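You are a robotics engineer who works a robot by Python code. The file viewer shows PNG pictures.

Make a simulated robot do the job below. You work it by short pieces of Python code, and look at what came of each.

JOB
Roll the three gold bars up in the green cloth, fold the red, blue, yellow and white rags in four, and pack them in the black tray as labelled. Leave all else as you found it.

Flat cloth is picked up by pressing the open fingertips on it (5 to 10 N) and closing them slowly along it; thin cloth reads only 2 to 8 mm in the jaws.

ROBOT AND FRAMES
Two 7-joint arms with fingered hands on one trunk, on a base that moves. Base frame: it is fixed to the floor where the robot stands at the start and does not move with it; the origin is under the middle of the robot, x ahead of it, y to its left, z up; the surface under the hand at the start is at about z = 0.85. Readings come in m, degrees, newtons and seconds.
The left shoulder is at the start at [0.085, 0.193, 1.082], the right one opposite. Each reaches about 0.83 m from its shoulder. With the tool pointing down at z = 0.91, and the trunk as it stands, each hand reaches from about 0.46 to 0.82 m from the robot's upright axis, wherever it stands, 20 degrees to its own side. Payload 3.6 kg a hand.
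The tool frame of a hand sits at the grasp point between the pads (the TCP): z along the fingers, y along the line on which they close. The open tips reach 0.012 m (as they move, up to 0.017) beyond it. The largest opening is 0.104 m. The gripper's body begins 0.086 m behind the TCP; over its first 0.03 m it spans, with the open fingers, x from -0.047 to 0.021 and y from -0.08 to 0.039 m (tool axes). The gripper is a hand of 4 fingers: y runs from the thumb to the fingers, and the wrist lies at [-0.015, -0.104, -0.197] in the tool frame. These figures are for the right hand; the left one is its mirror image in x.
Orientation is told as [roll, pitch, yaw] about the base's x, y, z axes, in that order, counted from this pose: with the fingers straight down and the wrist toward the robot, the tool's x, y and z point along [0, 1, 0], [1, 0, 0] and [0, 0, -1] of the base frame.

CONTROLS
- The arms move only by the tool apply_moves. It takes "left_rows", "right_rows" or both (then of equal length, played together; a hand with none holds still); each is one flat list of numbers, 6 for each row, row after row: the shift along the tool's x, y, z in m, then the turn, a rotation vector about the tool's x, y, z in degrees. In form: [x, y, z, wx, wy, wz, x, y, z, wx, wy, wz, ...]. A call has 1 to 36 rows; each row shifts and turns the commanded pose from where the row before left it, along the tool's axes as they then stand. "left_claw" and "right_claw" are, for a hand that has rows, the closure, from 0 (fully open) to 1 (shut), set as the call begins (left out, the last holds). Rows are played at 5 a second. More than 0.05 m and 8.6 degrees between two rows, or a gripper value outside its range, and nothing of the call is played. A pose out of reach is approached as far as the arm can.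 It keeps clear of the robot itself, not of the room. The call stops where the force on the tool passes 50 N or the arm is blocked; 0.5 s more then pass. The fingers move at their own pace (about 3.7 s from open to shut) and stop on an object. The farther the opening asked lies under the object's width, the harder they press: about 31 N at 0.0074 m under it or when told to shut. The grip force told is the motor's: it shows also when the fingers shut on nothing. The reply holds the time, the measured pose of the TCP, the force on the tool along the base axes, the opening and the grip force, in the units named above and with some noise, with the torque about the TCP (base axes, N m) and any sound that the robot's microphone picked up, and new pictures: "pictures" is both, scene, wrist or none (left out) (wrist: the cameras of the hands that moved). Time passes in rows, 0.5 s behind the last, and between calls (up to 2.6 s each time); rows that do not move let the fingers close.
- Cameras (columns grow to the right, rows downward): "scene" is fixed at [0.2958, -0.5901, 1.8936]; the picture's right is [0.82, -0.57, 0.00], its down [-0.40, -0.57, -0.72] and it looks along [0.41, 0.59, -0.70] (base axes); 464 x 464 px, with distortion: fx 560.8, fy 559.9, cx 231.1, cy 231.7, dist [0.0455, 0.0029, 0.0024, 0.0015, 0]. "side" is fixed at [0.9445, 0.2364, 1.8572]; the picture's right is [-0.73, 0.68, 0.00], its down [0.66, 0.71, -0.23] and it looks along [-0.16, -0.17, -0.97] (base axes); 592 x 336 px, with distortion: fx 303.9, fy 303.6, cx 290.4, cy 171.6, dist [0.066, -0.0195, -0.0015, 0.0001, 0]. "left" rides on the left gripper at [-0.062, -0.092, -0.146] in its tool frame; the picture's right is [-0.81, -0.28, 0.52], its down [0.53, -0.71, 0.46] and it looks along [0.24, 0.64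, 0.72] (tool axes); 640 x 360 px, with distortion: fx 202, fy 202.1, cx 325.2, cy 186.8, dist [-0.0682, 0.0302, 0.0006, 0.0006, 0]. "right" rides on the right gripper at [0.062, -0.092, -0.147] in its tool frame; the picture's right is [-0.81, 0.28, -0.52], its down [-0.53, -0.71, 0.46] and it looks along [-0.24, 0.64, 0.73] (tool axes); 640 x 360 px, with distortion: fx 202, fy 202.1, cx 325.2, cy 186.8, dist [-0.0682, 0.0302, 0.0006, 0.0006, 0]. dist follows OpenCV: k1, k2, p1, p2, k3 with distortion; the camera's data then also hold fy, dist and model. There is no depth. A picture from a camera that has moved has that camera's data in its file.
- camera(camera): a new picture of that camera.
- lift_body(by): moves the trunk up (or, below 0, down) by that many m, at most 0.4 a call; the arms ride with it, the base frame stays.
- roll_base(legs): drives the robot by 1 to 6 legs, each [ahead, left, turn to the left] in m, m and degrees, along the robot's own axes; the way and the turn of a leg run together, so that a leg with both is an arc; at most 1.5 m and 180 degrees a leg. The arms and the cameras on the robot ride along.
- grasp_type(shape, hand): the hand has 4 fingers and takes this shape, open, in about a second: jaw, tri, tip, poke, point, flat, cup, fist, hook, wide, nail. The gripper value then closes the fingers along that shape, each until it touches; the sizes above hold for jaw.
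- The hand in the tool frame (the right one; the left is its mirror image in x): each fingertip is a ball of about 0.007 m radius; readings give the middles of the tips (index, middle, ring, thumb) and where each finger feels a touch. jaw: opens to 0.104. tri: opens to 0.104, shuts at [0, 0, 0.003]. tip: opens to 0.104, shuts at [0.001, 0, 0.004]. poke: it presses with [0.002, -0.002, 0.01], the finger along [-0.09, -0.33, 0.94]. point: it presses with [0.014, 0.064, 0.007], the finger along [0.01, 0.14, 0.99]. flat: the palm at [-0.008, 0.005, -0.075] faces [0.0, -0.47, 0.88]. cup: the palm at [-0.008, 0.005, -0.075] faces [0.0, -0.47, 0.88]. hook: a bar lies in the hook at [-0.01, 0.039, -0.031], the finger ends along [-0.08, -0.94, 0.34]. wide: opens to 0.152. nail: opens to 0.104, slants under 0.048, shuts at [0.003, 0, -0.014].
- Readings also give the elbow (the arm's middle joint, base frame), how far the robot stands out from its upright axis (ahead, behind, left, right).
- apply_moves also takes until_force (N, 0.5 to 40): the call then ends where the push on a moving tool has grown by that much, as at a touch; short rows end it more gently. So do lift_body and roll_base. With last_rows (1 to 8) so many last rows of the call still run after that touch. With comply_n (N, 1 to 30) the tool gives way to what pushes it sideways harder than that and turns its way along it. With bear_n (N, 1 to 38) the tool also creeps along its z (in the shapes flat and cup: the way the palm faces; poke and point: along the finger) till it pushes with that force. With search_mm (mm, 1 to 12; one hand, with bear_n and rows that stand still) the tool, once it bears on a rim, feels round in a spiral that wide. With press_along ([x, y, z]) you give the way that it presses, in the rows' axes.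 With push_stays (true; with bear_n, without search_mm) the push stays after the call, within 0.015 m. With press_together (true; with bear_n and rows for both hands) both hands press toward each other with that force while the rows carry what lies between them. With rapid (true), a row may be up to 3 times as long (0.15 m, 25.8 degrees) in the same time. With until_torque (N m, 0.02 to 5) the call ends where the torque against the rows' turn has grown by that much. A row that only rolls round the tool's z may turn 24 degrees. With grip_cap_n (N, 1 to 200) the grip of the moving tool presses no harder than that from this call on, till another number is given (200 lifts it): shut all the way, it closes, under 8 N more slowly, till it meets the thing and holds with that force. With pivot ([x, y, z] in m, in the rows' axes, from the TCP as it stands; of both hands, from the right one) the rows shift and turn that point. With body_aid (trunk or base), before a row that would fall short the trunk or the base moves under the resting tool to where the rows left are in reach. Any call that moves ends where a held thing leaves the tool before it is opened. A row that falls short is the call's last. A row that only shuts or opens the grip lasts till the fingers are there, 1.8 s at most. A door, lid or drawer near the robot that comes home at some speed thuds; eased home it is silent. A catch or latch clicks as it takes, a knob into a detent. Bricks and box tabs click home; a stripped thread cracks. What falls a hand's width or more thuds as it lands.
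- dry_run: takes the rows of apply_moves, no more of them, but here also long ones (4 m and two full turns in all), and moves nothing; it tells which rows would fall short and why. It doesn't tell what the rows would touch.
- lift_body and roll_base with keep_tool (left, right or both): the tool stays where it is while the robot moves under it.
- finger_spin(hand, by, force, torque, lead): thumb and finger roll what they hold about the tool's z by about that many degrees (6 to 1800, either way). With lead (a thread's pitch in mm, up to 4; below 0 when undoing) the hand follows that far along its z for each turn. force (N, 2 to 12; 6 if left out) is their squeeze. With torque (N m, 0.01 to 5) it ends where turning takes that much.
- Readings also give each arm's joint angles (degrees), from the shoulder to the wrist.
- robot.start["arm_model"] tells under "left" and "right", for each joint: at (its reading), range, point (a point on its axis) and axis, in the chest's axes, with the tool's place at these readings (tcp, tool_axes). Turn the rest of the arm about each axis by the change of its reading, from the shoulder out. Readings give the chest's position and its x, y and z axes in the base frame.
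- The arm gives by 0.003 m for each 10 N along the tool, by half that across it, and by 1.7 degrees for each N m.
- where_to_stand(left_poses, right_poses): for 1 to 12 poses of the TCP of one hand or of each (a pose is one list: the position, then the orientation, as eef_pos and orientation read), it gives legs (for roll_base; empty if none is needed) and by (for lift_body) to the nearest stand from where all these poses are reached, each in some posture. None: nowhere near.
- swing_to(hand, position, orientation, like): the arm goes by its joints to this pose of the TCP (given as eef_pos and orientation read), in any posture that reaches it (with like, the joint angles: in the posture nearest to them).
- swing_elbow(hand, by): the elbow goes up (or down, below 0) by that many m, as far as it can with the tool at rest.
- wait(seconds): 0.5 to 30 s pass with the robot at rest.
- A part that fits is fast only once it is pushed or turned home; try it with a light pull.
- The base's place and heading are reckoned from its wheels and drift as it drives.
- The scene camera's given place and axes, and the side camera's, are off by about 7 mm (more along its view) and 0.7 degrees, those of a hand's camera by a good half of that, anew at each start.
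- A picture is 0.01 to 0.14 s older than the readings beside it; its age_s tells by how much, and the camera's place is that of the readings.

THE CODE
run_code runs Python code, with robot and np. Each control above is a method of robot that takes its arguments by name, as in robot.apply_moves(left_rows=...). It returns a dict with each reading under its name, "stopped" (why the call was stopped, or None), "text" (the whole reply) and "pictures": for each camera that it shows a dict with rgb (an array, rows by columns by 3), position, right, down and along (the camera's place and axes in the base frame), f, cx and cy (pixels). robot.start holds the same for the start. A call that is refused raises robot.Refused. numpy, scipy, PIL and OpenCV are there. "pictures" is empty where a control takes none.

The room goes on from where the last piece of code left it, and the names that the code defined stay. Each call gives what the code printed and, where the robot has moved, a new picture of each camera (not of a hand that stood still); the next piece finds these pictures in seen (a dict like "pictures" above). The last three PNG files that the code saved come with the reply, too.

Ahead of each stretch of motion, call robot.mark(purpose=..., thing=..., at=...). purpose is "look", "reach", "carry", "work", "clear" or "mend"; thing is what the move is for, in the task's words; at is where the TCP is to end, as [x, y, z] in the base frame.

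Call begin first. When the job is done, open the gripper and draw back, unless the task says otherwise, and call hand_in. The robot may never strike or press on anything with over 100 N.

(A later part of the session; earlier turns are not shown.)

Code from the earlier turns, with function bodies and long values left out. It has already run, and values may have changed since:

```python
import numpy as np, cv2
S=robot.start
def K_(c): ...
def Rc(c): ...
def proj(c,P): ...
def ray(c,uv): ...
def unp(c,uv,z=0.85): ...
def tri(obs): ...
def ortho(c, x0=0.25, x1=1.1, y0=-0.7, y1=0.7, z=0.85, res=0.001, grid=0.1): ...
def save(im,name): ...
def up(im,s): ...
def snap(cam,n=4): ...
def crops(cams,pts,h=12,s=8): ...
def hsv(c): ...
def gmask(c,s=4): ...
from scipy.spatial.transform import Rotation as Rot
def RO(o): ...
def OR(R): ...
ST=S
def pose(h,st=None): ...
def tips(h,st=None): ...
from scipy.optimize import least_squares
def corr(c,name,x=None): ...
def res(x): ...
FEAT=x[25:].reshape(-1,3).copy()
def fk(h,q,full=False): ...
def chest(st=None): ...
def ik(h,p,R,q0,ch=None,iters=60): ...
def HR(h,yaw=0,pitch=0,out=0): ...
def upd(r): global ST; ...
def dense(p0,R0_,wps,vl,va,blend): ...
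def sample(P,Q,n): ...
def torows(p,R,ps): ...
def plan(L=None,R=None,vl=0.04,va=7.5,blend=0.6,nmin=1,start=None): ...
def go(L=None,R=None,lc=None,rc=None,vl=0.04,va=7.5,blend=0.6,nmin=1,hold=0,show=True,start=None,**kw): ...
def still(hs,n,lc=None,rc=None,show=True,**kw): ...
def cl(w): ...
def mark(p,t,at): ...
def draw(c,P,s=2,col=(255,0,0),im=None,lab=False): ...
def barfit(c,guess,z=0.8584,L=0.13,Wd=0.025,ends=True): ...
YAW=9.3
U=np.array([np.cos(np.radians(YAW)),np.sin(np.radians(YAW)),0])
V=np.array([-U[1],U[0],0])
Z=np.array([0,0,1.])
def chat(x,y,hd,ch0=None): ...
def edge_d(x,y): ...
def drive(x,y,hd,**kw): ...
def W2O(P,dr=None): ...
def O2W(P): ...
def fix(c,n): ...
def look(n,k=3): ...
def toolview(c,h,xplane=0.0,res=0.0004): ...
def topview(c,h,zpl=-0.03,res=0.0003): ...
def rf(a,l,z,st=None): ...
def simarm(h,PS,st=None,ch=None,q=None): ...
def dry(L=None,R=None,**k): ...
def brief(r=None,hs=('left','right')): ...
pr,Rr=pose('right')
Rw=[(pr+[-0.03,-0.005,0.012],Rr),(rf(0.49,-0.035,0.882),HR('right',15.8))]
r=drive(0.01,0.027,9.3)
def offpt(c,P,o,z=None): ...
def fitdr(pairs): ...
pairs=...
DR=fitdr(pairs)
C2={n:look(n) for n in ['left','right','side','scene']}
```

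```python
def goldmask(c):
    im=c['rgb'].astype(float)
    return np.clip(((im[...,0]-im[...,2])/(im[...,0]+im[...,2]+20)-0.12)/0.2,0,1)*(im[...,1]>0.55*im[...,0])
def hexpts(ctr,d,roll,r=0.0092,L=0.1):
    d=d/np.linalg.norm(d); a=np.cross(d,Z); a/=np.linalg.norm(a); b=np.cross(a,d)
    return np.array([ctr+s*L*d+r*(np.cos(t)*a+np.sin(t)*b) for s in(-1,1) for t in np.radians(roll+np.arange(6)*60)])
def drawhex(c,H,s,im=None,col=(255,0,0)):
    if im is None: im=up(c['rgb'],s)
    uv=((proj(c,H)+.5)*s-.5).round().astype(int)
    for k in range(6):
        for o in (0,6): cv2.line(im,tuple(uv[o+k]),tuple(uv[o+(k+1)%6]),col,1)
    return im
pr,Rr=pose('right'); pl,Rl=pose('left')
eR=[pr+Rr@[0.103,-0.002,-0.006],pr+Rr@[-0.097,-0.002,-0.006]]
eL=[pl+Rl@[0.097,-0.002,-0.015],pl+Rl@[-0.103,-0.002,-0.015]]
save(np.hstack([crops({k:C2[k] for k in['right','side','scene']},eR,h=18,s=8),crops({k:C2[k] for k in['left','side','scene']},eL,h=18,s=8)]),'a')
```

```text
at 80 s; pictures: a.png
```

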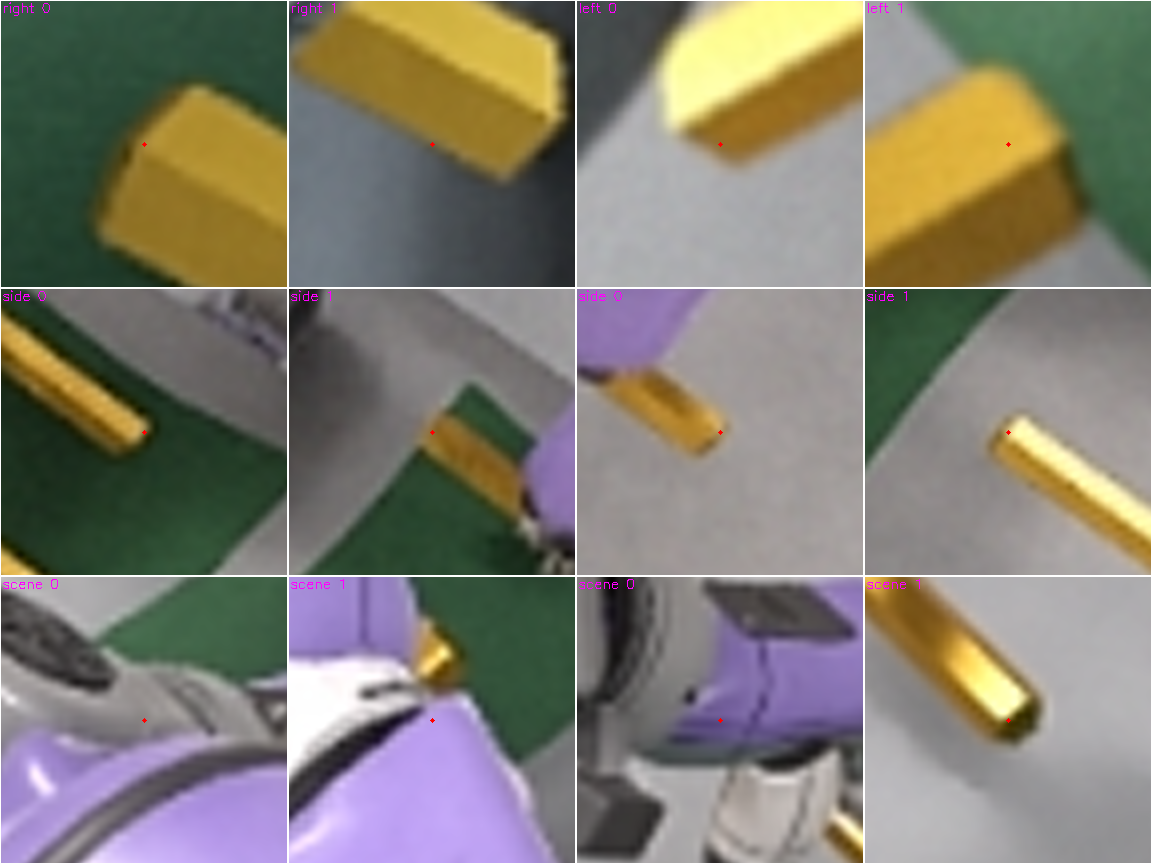

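```python
def trioff(P,obs): return tri([(C2[n],proj(C2[n],P)[0]+np.array(o)) for n,o in obs.items()])
r0=trioff(eR[0],{'right':(.75,2),'side':(-1.1,1)}); r1=trioff(eR[1],{'right':(11,-5.5),'side':(0,-.5),'scene':(1,-7.5)})
l0=trioff(eL[0],{'left':(-1.9,-5.5),'side':(-1,1)}); l1=trioff(eL[1],{'left':(3.4,-.5),'side':(-.4,0),'scene':(1.5,.25)})
BR=np.array([Rr.T@(r0[0]-pr),Rr.T@(r1[0]-pr)]); BL=np.array([Rl.T@(l0[0]-pl),Rl.T@(l1[0]-pl)])
print(BR,r0[1],r1[1],np.linalg.norm(BR[0]-BR[1])); print(BL,l0[1],l1[1],np.linalg.norm(BL[0]-BL[1]))
```

```text
[[ 0.1027  0.0005 -0.0007]
 [-0.095   0.003  -0.0209]] [0.00046345469602591754, 0.00046345469602584235] [0.002815242890245041, 0.0007190753387648999, 0.0025091382420417614] 0.1986824388542144
[[ 0.0959  0.0031 -0.0175]
 [-0.1048 -0.0011 -0.0139]] [0.0005444997370678666, 0.0005444997370678639] [0.001230711703694816, 0.0011109776703130774, 0.0015189264240348481] 0.20085511458921027
at 80 s; pictures: none, as the robot has not moved
```

```python
YB=8.5; UB=np.array([np.cos(np.radians(YB)),np.sin(np.radians(YB)),0]); VB=np.array([-UB[1],UB[0],0])
BF=np.array([0.567,0.115,0.8598])
def placepose(h,Bt,ctr,pitch):
    d=Bt[0]-Bt[1]; d/=np.linalg.norm(d)
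    Ra=Rot.align_vectors([[1,0,0]],[d])[0].as_matrix()
    Rt=HR(h,YB,pitch)@Ra
    c=Bt.mean(0); c[1]=-0.0015
    return ctr-Rt@c,Rt
ctr=BF-0.0198*UB; ctr[2]=0.8735
tp,tR=placepose('right',BR,ctr,-12)
print(tp,OR(tR), tp+np.array(ST['right_fingertips'])[[0,3]]@tR.T)
Rw=[(tp+[-0.004,0,0.014],tR),(tp,tR,0.4)]
dry(R=Rw,vl=0.02,va=4)
r=go(R=Rw,vl=0.02,va=4,blend=0.4)
C2={n:look(n) for n in ['left','right','side']}
save(up(C2['right']['rgb'][60:320,180:460],4),'a'); save(up(C2['left']['rgb'][20:240,420:640],4),'b')
```

```text
[0.5515 0.1099 0.8629] [  5.9961 -11.9625   7.7685] [[0.5602 0.1127 0.877 ]
 [0.5332 0.1094 0.8738]]
9 rows: every row is in reach
   right lowest elbow [ 0.431 -0.232  1.063] end q [120.  31. -96. 119.  34. -82.  99.] max err 0.0002
t 81.4 stopped: None
  right [0.5513 0.11   0.8623] [  6.  -11.8   7.7] F [0.0, 0.0, -1.2] w 0.009 g 9.8 elb [0.431, -0.232, 1.062]
     left_touch : [[-0.0036, 0.0077, -0.0149], None, None, [-0.0024, -0.0099, -0.0145]]
     right_touch : [[0.0008, 0.0073, -0.0088], None, None, [0.0016, -0.0103, -0.0099]]
at 81 s; pictures: scene, right, side, a.png, b.png
```

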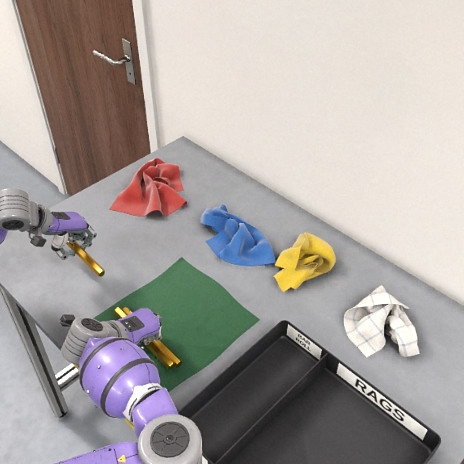

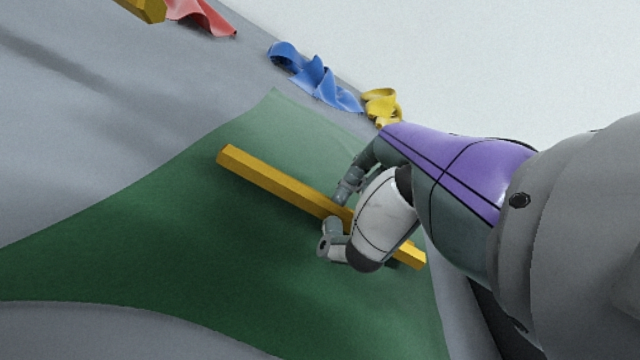

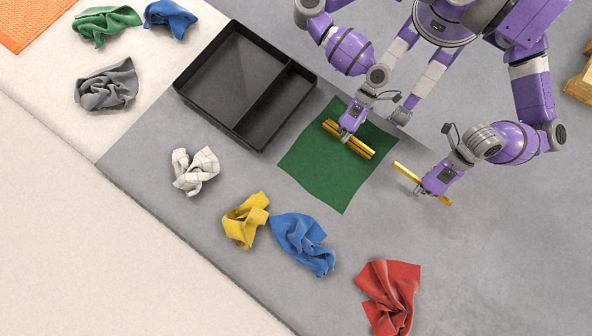

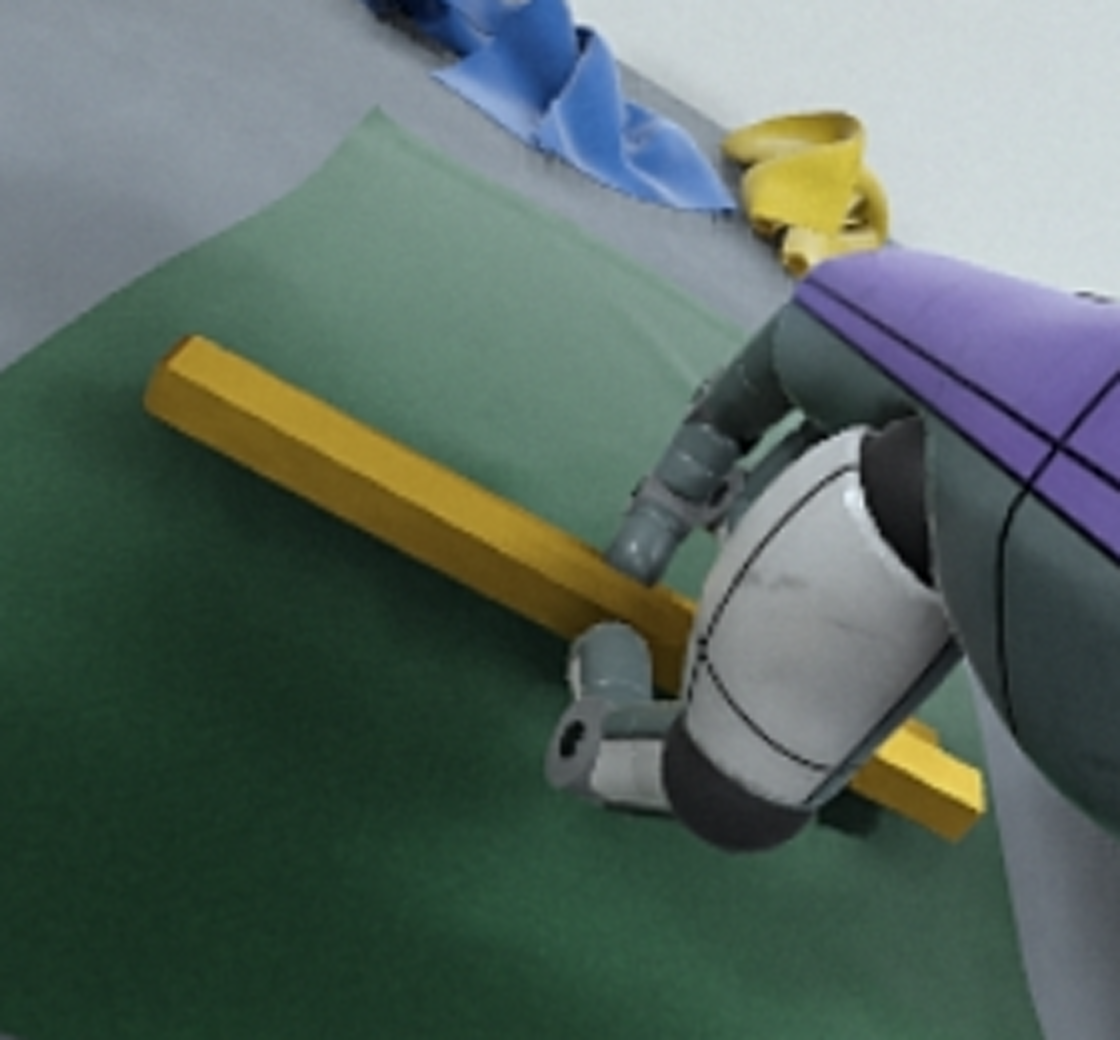

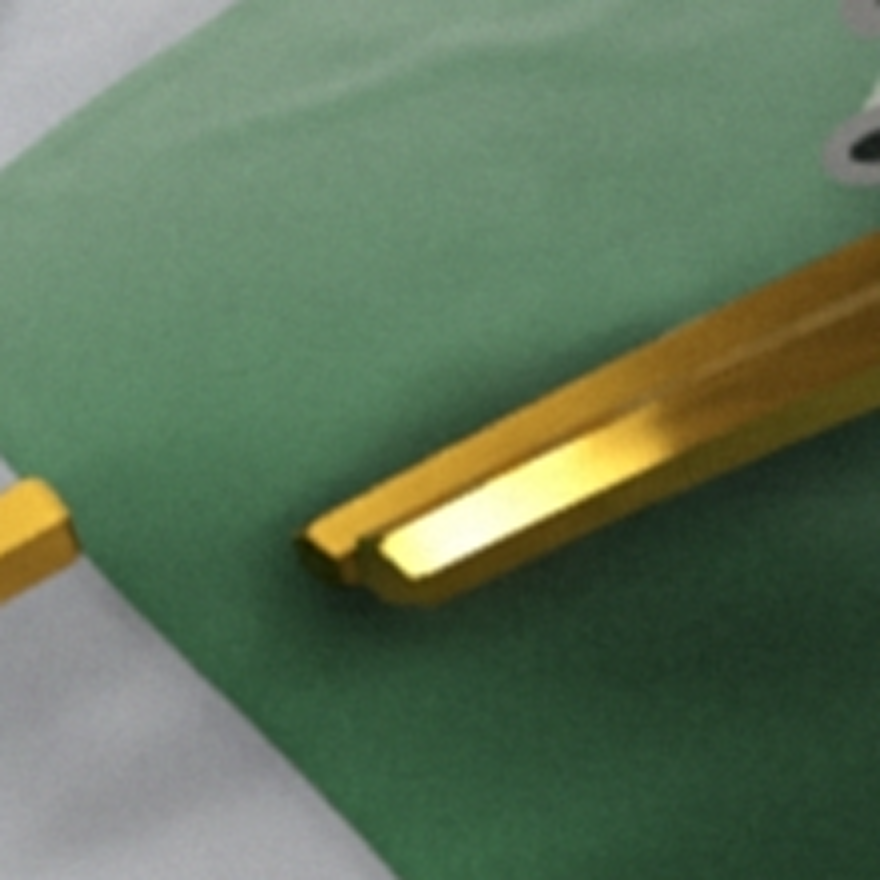

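```python
r=go(R=[(tp+[0,0,-0.002],tR)],blend=0,vl=0.002,show=False)
r=still(['right'],1,rc=cl(0.024))
mark('clear','gold bar',[0.50,-0.07,0.96])
Rw=[(tp+[-0.004,0,0.035],tR,0.5),([0.50,-0.075,0.955],HR('right',YAW,0,10))]
dry(R=Rw)
r=go(R=Rw)
C2={n:look(n) for n in ['left','right','side','scene']}
save(np.hstack([ortho(C2[n],0.50,0.62,-0.02,0.25,z=0.868,res=0.0004,grid=0.02) for n in ['side','scene']]),'a'); save(up(C2['left']['rgb'][20:240,420:640],4),'b')
```

```text
t 83.6 stopped: None
  right [0.5517 0.1101 0.8613] [  6.  -11.8   7.7] F [-0.1, 0.0, 0.2] w 0.0244 g 0.0 elb [0.43, -0.232, 1.061]
     left_mean force : [0.24, 0.29, -1.28]
     left_touch : [[-0.0028, 0.0078, -0.0141], None, None, [-0.0029, -0.0099, -0.015]]
     right_mean force : [-0.08, -0.05, -0.25]
10 rows: every row is in reach
   right lowest elbow [ 0.431 -0.232  1.062] end q [131.  71. -84. 135.  71. -74.  71.] max err 0.0001
t 85.9 stopped: None
  right [ 0.4996 -0.0756  0.9544] [10.1 -0.3  9.5] F [0.0, -0.2, 0.1] w 0.0244 g 0.0 elb [0.301, -0.409, 1.1009]
     left_touch : [[-0.0027, 0.0082, -0.0149], None, None, [-0.0038, -0.0097, -0.0145]]
at 86 s; pictures: scene, right, side, a.png, b.png
```

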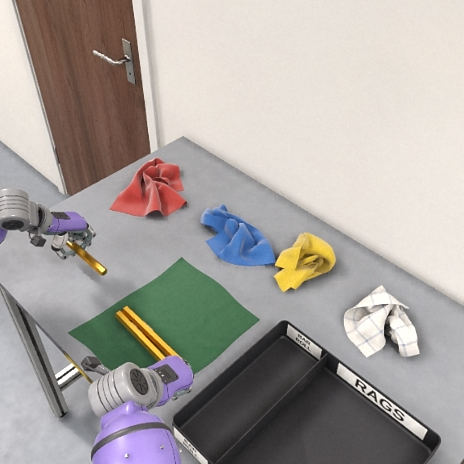

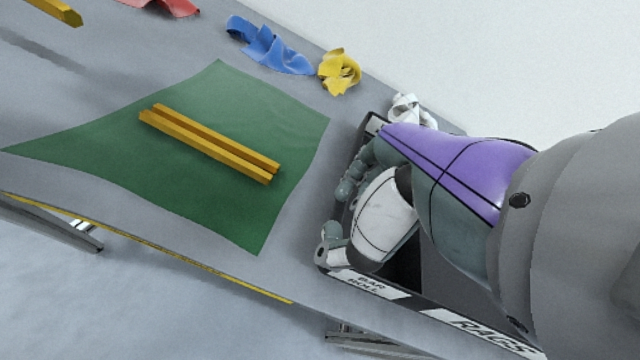

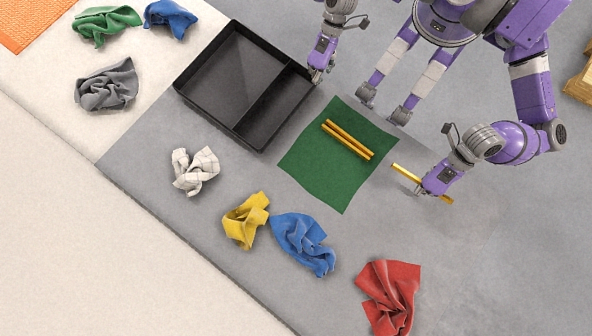

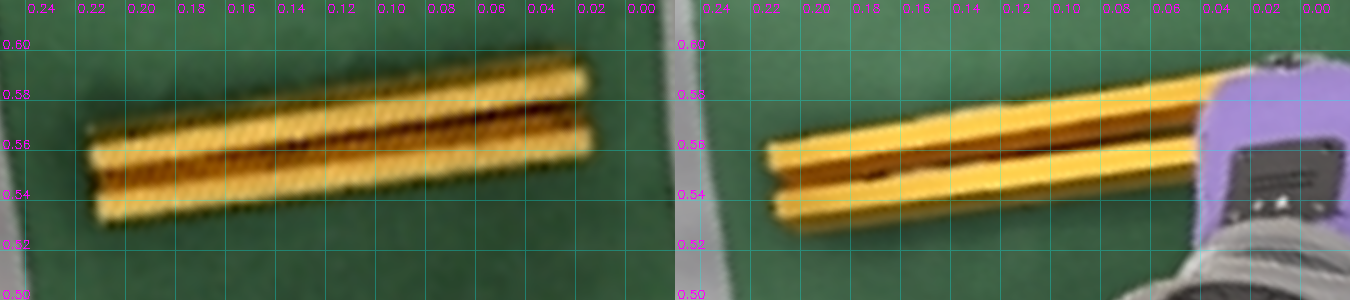

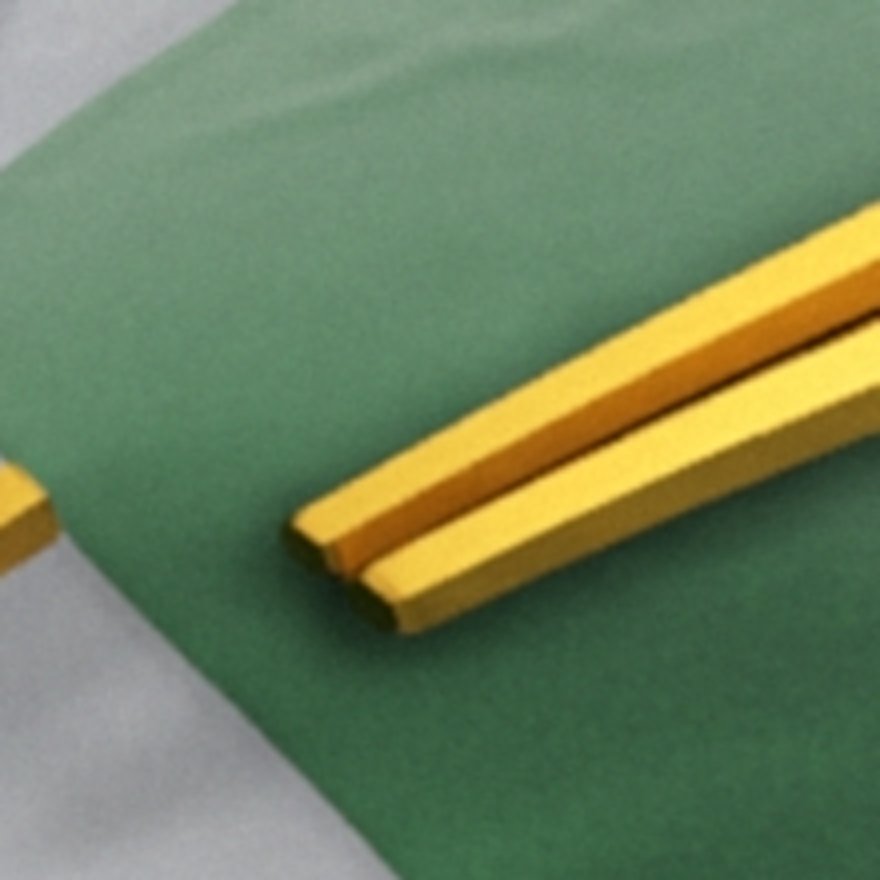

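```python
mark('carry','third gold bar onto the other two',[0.5605,0.115,0.861])
YB=8.0
BL2=np.array([[0.096,0.0,-0.0135],[-0.104,-0.003,-0.0175]])
ctr=np.array([0.5598,0.1135,0.880])
tp,tR=placepose('left',BL2,ctr,0)
L=[(tp+[-0.006,0.03,0.035],tR),(tp,tR,0.4)]
dry(L=L,vl=0.035)
r=go(L=L,vl=0.035)
C2={n:look(n) for n in ['left','right','side','scene']}
save(np.hstack([ortho(C2[n],0.50,0.62,-0.02,0.25,z=0.880,res=0.0004,grid=0.02) for n in ['side','scene']]),'a'); save(up(C2['left']['rgb'][100:320,200:480],4),'b');save(up(C2['right']['rgb'][60:240,100:320],5),'c')
```

```text
13 rows: every row is in reach
   left lowest elbow [0.324 0.343 0.947] end q [  94.   17.  -59.  106.   29. -103.   62.] max err 0.0002
t 88.7 stopped: None
  left [0.561  0.1185 0.8648] [ 1.  -0.2  8.8] F [0.2, 0.5, -1.1] w 0.0117 g 9.4 elb [0.323, 0.343, 0.946]
     left_touch : [[-0.0034, 0.0078, -0.0151], None, None, [-0.0017, -0.0102, -0.0156]]
at 89 s; pictures: scene, left, side, a.png, b.png, c.png
```

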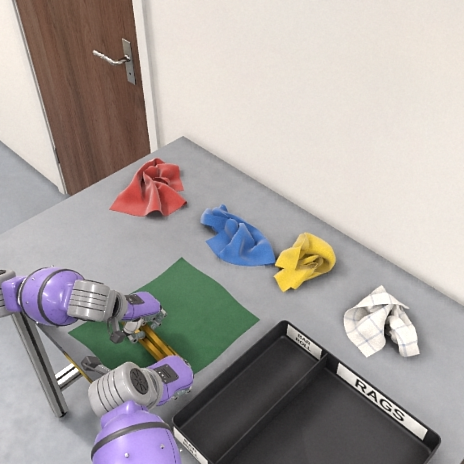

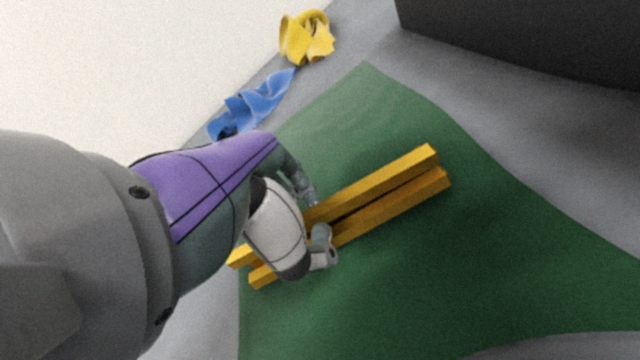

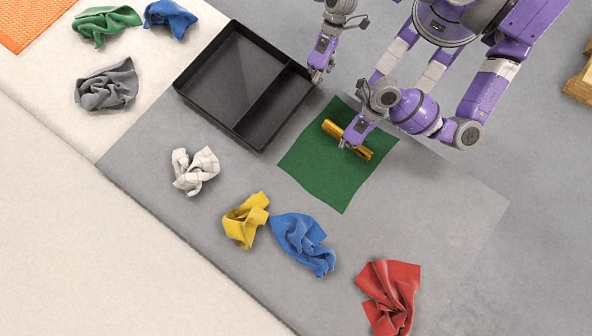

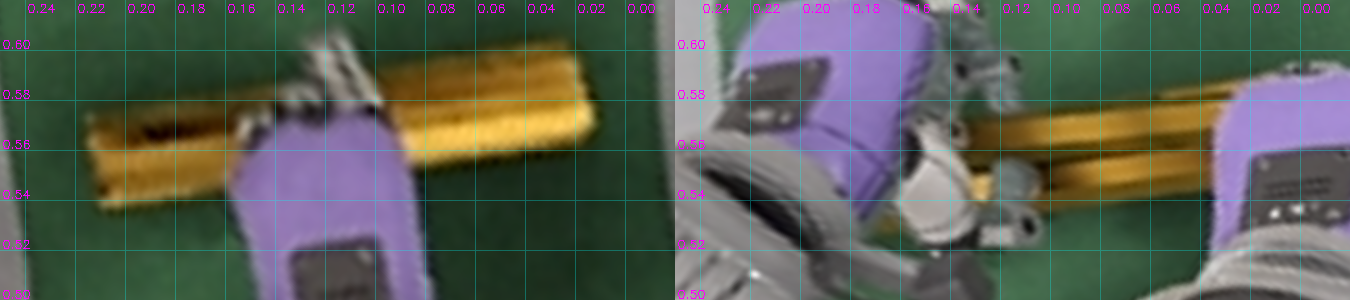

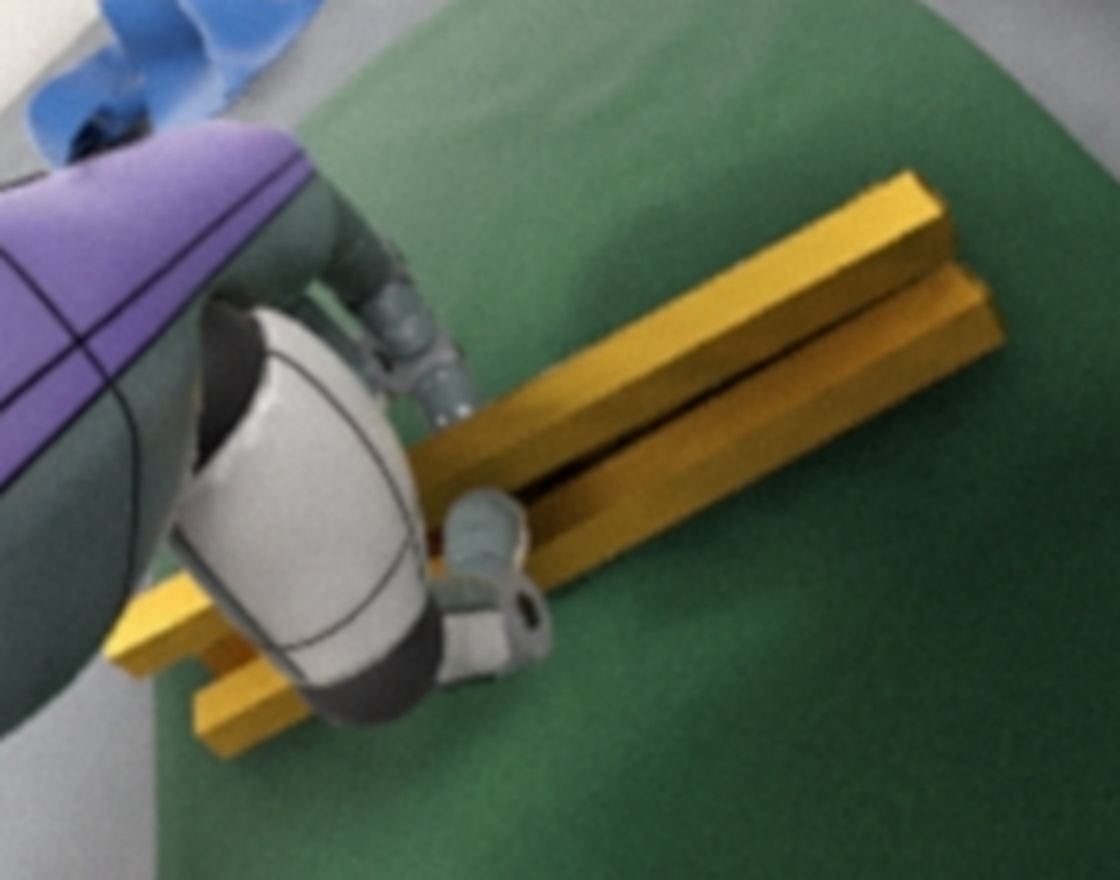

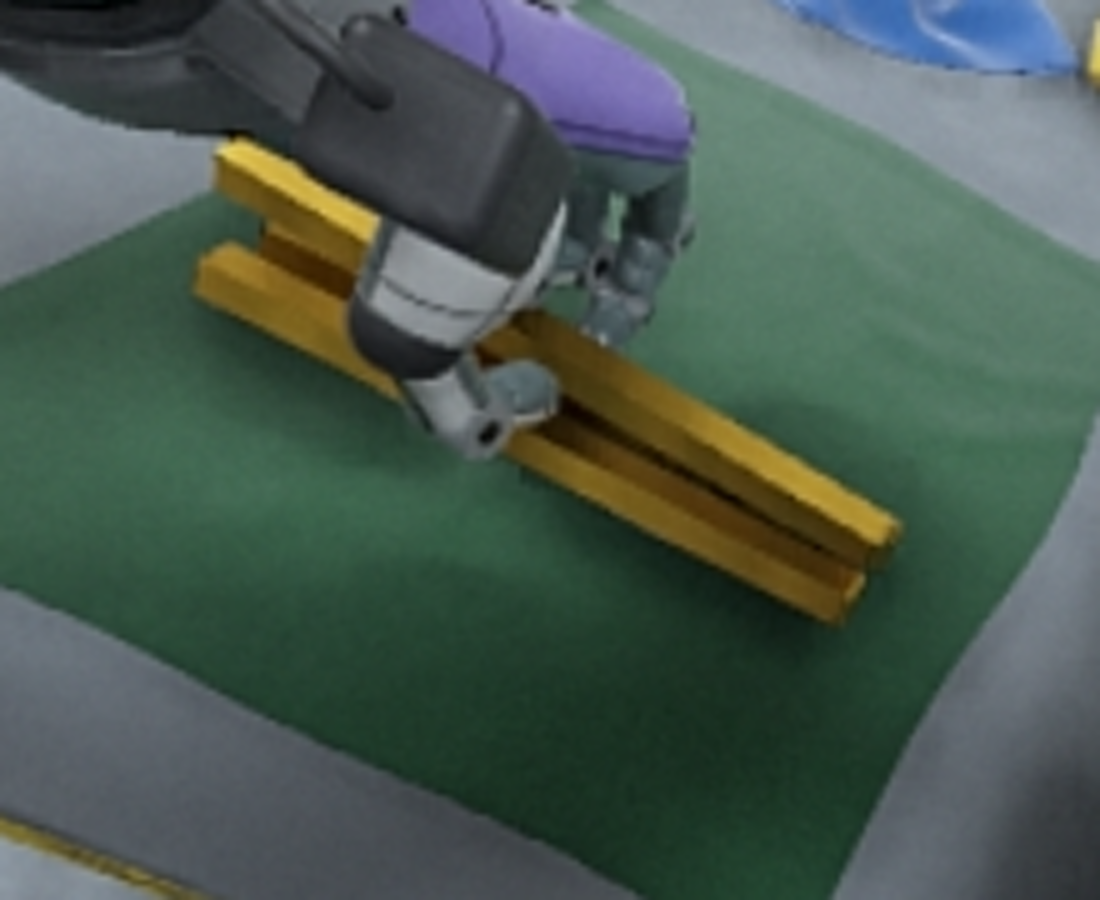

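```python
pl,Rl=pose('left')
r=go(L=[(pl+[0.0005,0,-0.005],HR('left',8.8,0,2.0))],vl=0.002,va=1,blend=0)
r=still(['left'],1,lc=cl(0.024))
C2={n:look(n) for n in ['left','right']}
save(up(C2['right']['rgb'][60:240,100:320],5),'c')
```

```text
t 89.7 stopped: None
  left [0.5618 0.1181 0.8612] [-2.  -0.1  8.8] F [-0.1, -0.2, 1.0] w 0.012 g 8.7 elb [0.317, 0.349, 0.939]
     left_touch : [[-0.0035, 0.0092, -0.0133], None, None, [-0.0023, -0.0104, -0.0142]]
t 91.3 stopped: None
  left [0.5617 0.1179 0.861 ] [-2.  -0.1  8.8] F [0.4, 0.2, 3.4] w 0.0306 g 0.1 elb [0.317, 0.349, 0.939]
     left_mean force : [0.11, 0.11, 2.49]
     left_touch : [[-0.0057, 0.0179, -0.0076], None, None, [0.0011, -0.0243, -0.0073]]
     right_mean force : [-0.14, -0.17, -0.1]
at 91 s; pictures: scene, left, side, c.png
```

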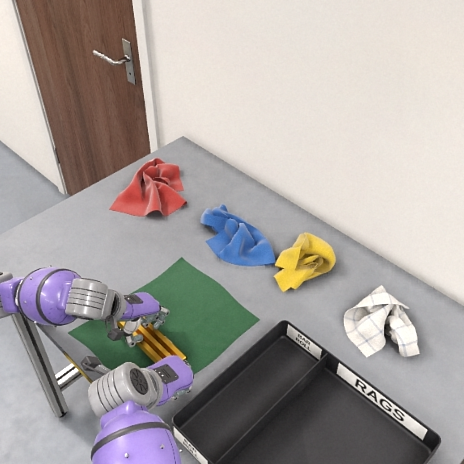

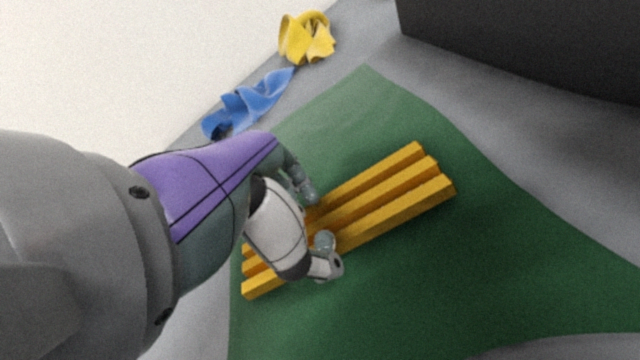

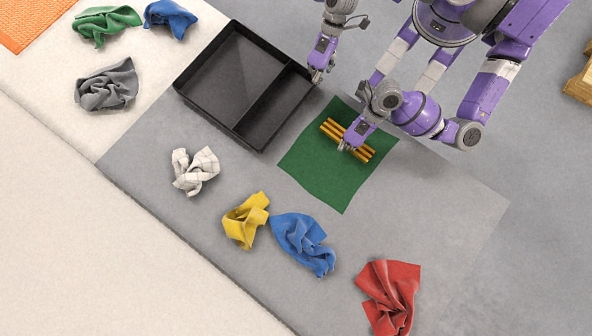

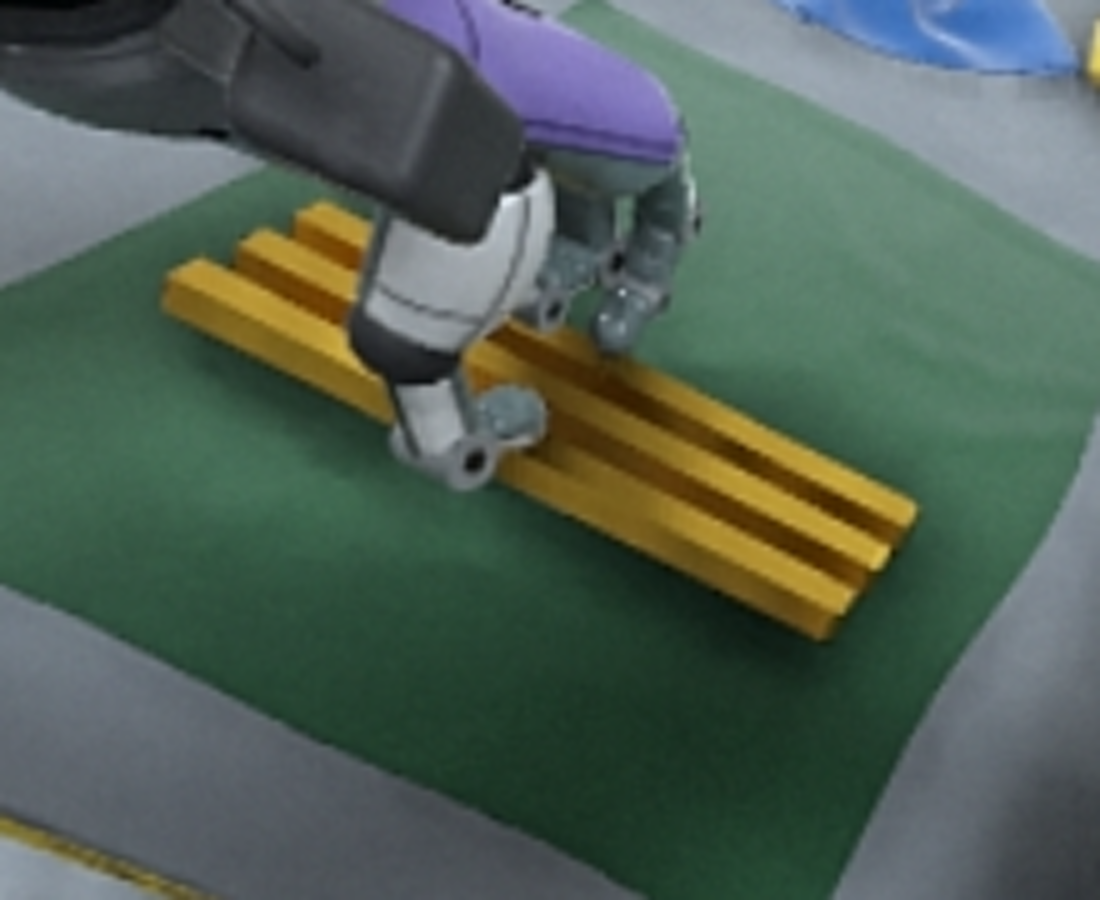

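```python
pl,Rl=pose('left')
mark('clear','gold bars',[0.49,0.20,0.93])
L=[(pl+[0,0,0.03],Rl,0.5),([0.485,0.205,0.925],HR('left',YAW,0,10))]
r=go(L=L)
r=upd(robot.swing_elbow(hand='left',by=0.08)); brief(r,['left'])
C2={n:look(n) for n in ['left','right','side','scene']}
O0=np.array([0.4453,0.0968,0])
def cview(c,u0,u1,v0,v1,z=0.852,res=0.0005,grid=0.02,org=None,yaw=YAW):
    org=O0 if org is None else np.array(org,float)
    u=np.array([np.cos(np.radians(yaw)),np.sin(np.radians(yaw)),0]); v=np.array([-u[1],u[0],0])
    us=np.arange(u1,u0,-res); vs=np.arange(v1,v0,-res); A,B=np.meshgrid(us,vs,indexing='ij')
    P=org*[1,1,0]+A[...,None]*u+B[...,None]*v+[0,0,z]
    uv=proj(c,P).reshape(A.shape+(2,)).astype(np.float32); im=np.ascontiguousarray(cv2.remap(c['rgb'],uv[...,0],uv[...,1],cv2.INTER_CUBIC))
    ov=im.copy(); gu=np.arange(np.ceil(u0/grid)*grid,u1,grid); gv=np.arange(np.ceil(v0/grid)*grid,v1,grid)
    for g in gu: y=int(round((u1-g)/res)); cv2.line(ov,(0,y),(len(vs),y),(0,255,255),1)
    for g in gv: x=int(round((v1-g)/res)); cv2.line(ov,(x,0),(x,len(us)),(0,255,255),1)
    im=cv2.addWeighted(im,0.75,ov,0.25,0)
    for g in gu: y=int(round((u1-g)/res)); cv2.putText(im,'%d'%round(g*1000),(1,y-2),0,0.38,(255,0,255),1)
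    for g in gv: x=int(round((v1-g)/res)); cv2.putText(im,'%d'%round(g*1000),(x+1,10),0,0.38,(255,0,255),1)
    return im
def cf(u,v,z): return O0+u*U+v*V+[0,0,z]
def fc(P): P=np.asarray(P,float)-O0; return np.stack([P@U,P@V,P[...,2]],-1)
save(np.vstack([np.hstack([cview(C2[n],-0.04,0.18,-0.17,0.17) for n in ns]) for ns in (['side','scene'],['left','right'])]),'a')
```

```text
t 93.5 stopped: None
  left [0.4853 0.2049 0.9242] [-9.8  0.2  9.2] F [0.4, 0.2, 0.2] w 0.0246 g 0.1 elb [0.256, 0.448, 0.959]
t 94.5 stopped: None
  left [0.4855 0.2048 0.9242] [-9.6  0.1  9.3] F [-0.1, 0.3, 0.3] w 0.0246 g 0.0 elb [0.248, 0.482, 1.035]
at 94 s; pictures: scene, left, side, a.png
```

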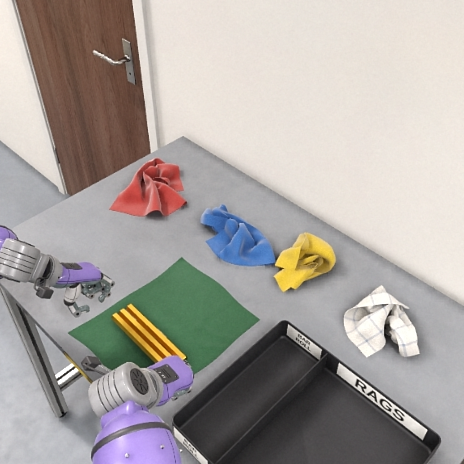

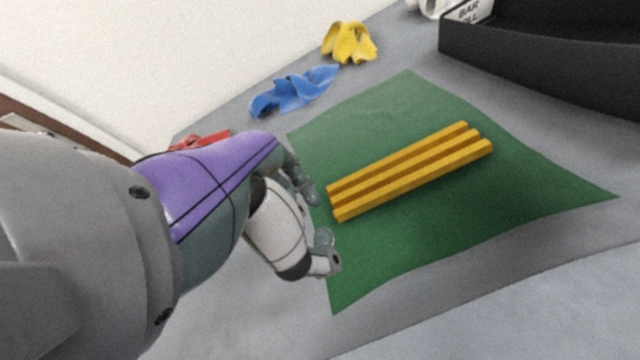

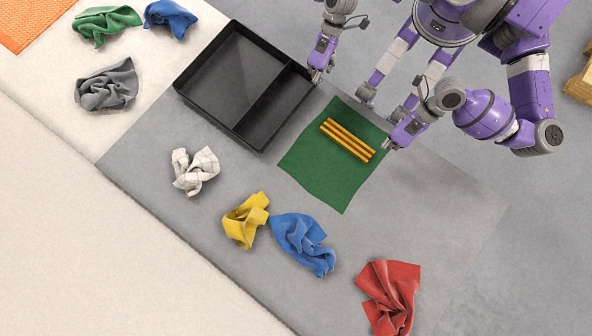

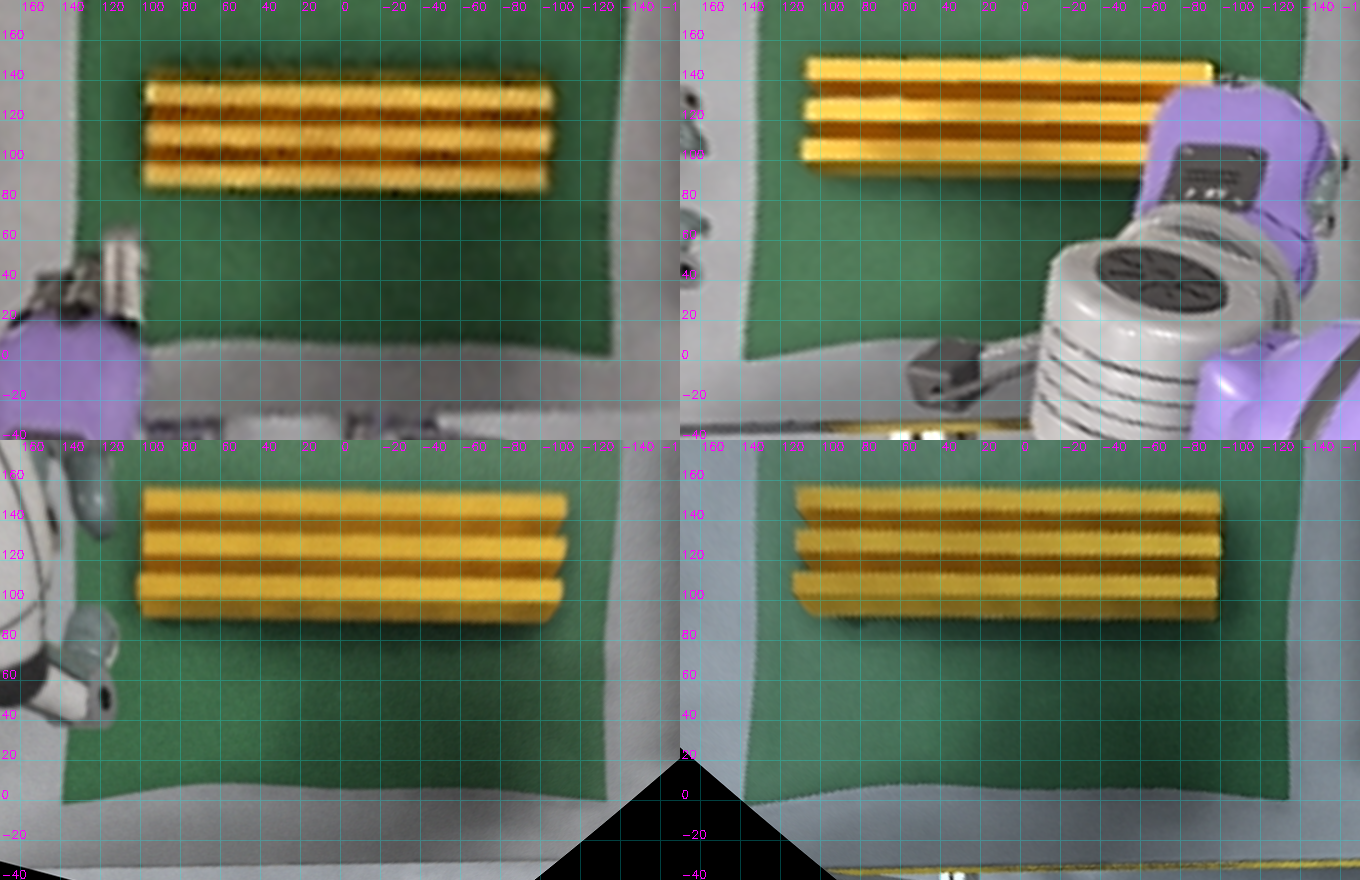

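```python
mark('reach','near edge of the green cloth',cf(0.029,0.085,0.864))
upd(robot.grasp_type(shape='jaw',hand='left')); upd(robot.grasp_type(shape='jaw',hand='right'))
RL=HR('left',YAW,-1,6); RR=HR('right',YAW,-1,6)
L=[(cf(0.029,0.087,0.895),RL),(cf(0.029,0.087,0.872),RL)]
Rw=[(cf(0.029,-0.10,0.935),RR),(cf(0.029,-0.083,0.895),RR),(cf(0.029,-0.083,0.872),RR)]
dry(L=L,R=Rw)
r=go(L=L,R=Rw,lc=cl(0.032),rc=cl(0.032),nmin=14)
print(fc(tips('left')),fc(tips('right')))
```

```text
7 rows: every row is in reach
   left lowest elbow [0.252 0.472 1.009] end q [103.  46. -72. 135.  44. -92.  83.] max err 0.0001
   right lowest elbow [ 0.389 -0.322  1.074] end q [121.  49. -92. 136.  48. -82.  92.] max err 0.0
t 101.0 stopped: None
  left [0.4592 0.187  0.8722] [-6.1 -0.8  9.3] F [0.0, 0.6, 0.1] w 0.032 g 0.0 elb [0.251, 0.472, 1.009]
  right [0.4876 0.0196 0.8726] [ 5.9 -1.3  9.2] F [-0.3, 0.1, 0.3] w 0.0322 g 0.0 elb [0.389, -0.322, 1.079]
[[0.051  0.0807 0.8689]
 [0.0514 0.0969 0.8674]
 [0.0522 0.1141 0.8684]
 [0.005  0.0866 0.8686]] [[ 0.0528 -0.0771  0.8692]
 [ 0.0523 -0.0936  0.8684]
 [ 0.0534 -0.1102  0.8698]
 [ 0.0046 -0.0821  0.8692]]
at 101 s; pictures: scene, right, left, side
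```

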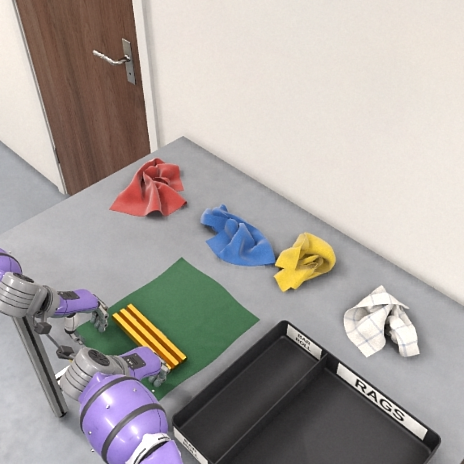

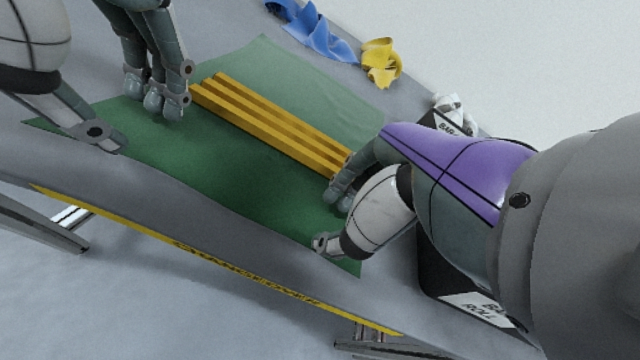

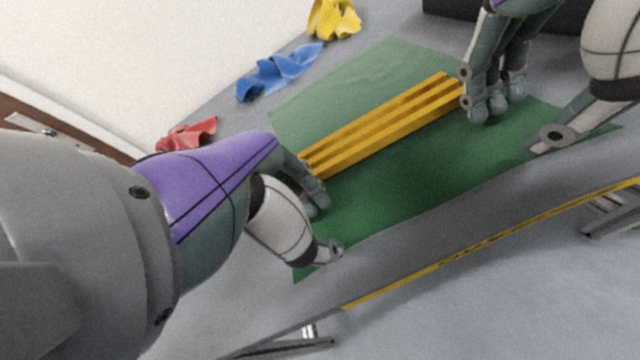

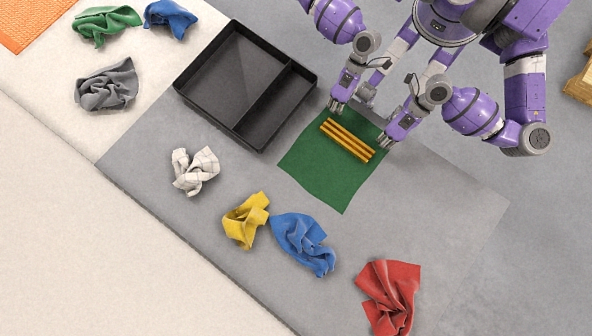

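```python
r=go(L=[(cf(0.033,0.087,0.8655),RL)],R=[(cf(0.033,-0.083,0.8655),RR)],blend=0,vl=0.004,show=False)
r=still(['left','right'],5,bear_n=6)
rows=[0,0.0024,0,0,0,0]*6+[0]*6*3
r=upd(robot.apply_moves(left_rows=rows,right_rows=rows,left_claw=1.0,right_claw=1.0,bear_n=6,grip_cap_n=15)); brief(r)
print(fc(tips('left')),fc(tips('right')))
C2={n:look(n) for n in ['left','right']}
save(up(C2['right']['rgb'][40:320,0:440],3),'a');save(up(C2['left']['rgb'][40:320,200:640],3),'b')
```

```text
t 103.2 stopped: None
  left [0.4634 0.1877 0.8633] [-5.8 -1.2  9.3] F [-0.1, 0.8, 6.2] w 0.0322 g 0.0 elb [0.251, 0.471, 1.004]
  right [0.4917 0.021  0.8623] [ 6.3 -1.1  9.1] F [-0.1, -0.8, 6.1] w 0.0327 g 0.0 elb [0.389, -0.321, 1.072]
     left_mean force : [-0.16, 0.77, 4.6]
     right_mean force : [-0.2, -0.65, 3.96]
t 105.5 stopped: None
  left [0.478  0.1897 0.8634] [-5.9 -1.3  9.2] F [-0.4, -0.1, 5.1] w 0.0 g 15.5 elb [0.253, 0.469, 1.003]
  right [0.5056 0.0238 0.8628] [ 6.3 -1.1  9.2] F [-0.7, 0.3, 5.2] w 0.0 g 14.8 elb [0.391, -0.318, 1.072]
     left_mean force : [0.3, -0.34, 5.87]
     right_mean force : [0.26, 0.6, 6.58]
[[0.0514 0.0803 0.8597]
 [0.0509 0.0959 0.8586]
 [0.0468 0.1143 0.8604]
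 [0.039  0.0867 0.8598]] [[ 0.0507 -0.0746  0.86  ]
 [ 0.0503 -0.0923  0.858 ]
 [ 0.0461 -0.1087  0.8596]
 [ 0.0398 -0.081   0.859 ]]
at 106 s; pictures: scene, right, left, side, a.png, b.png
```

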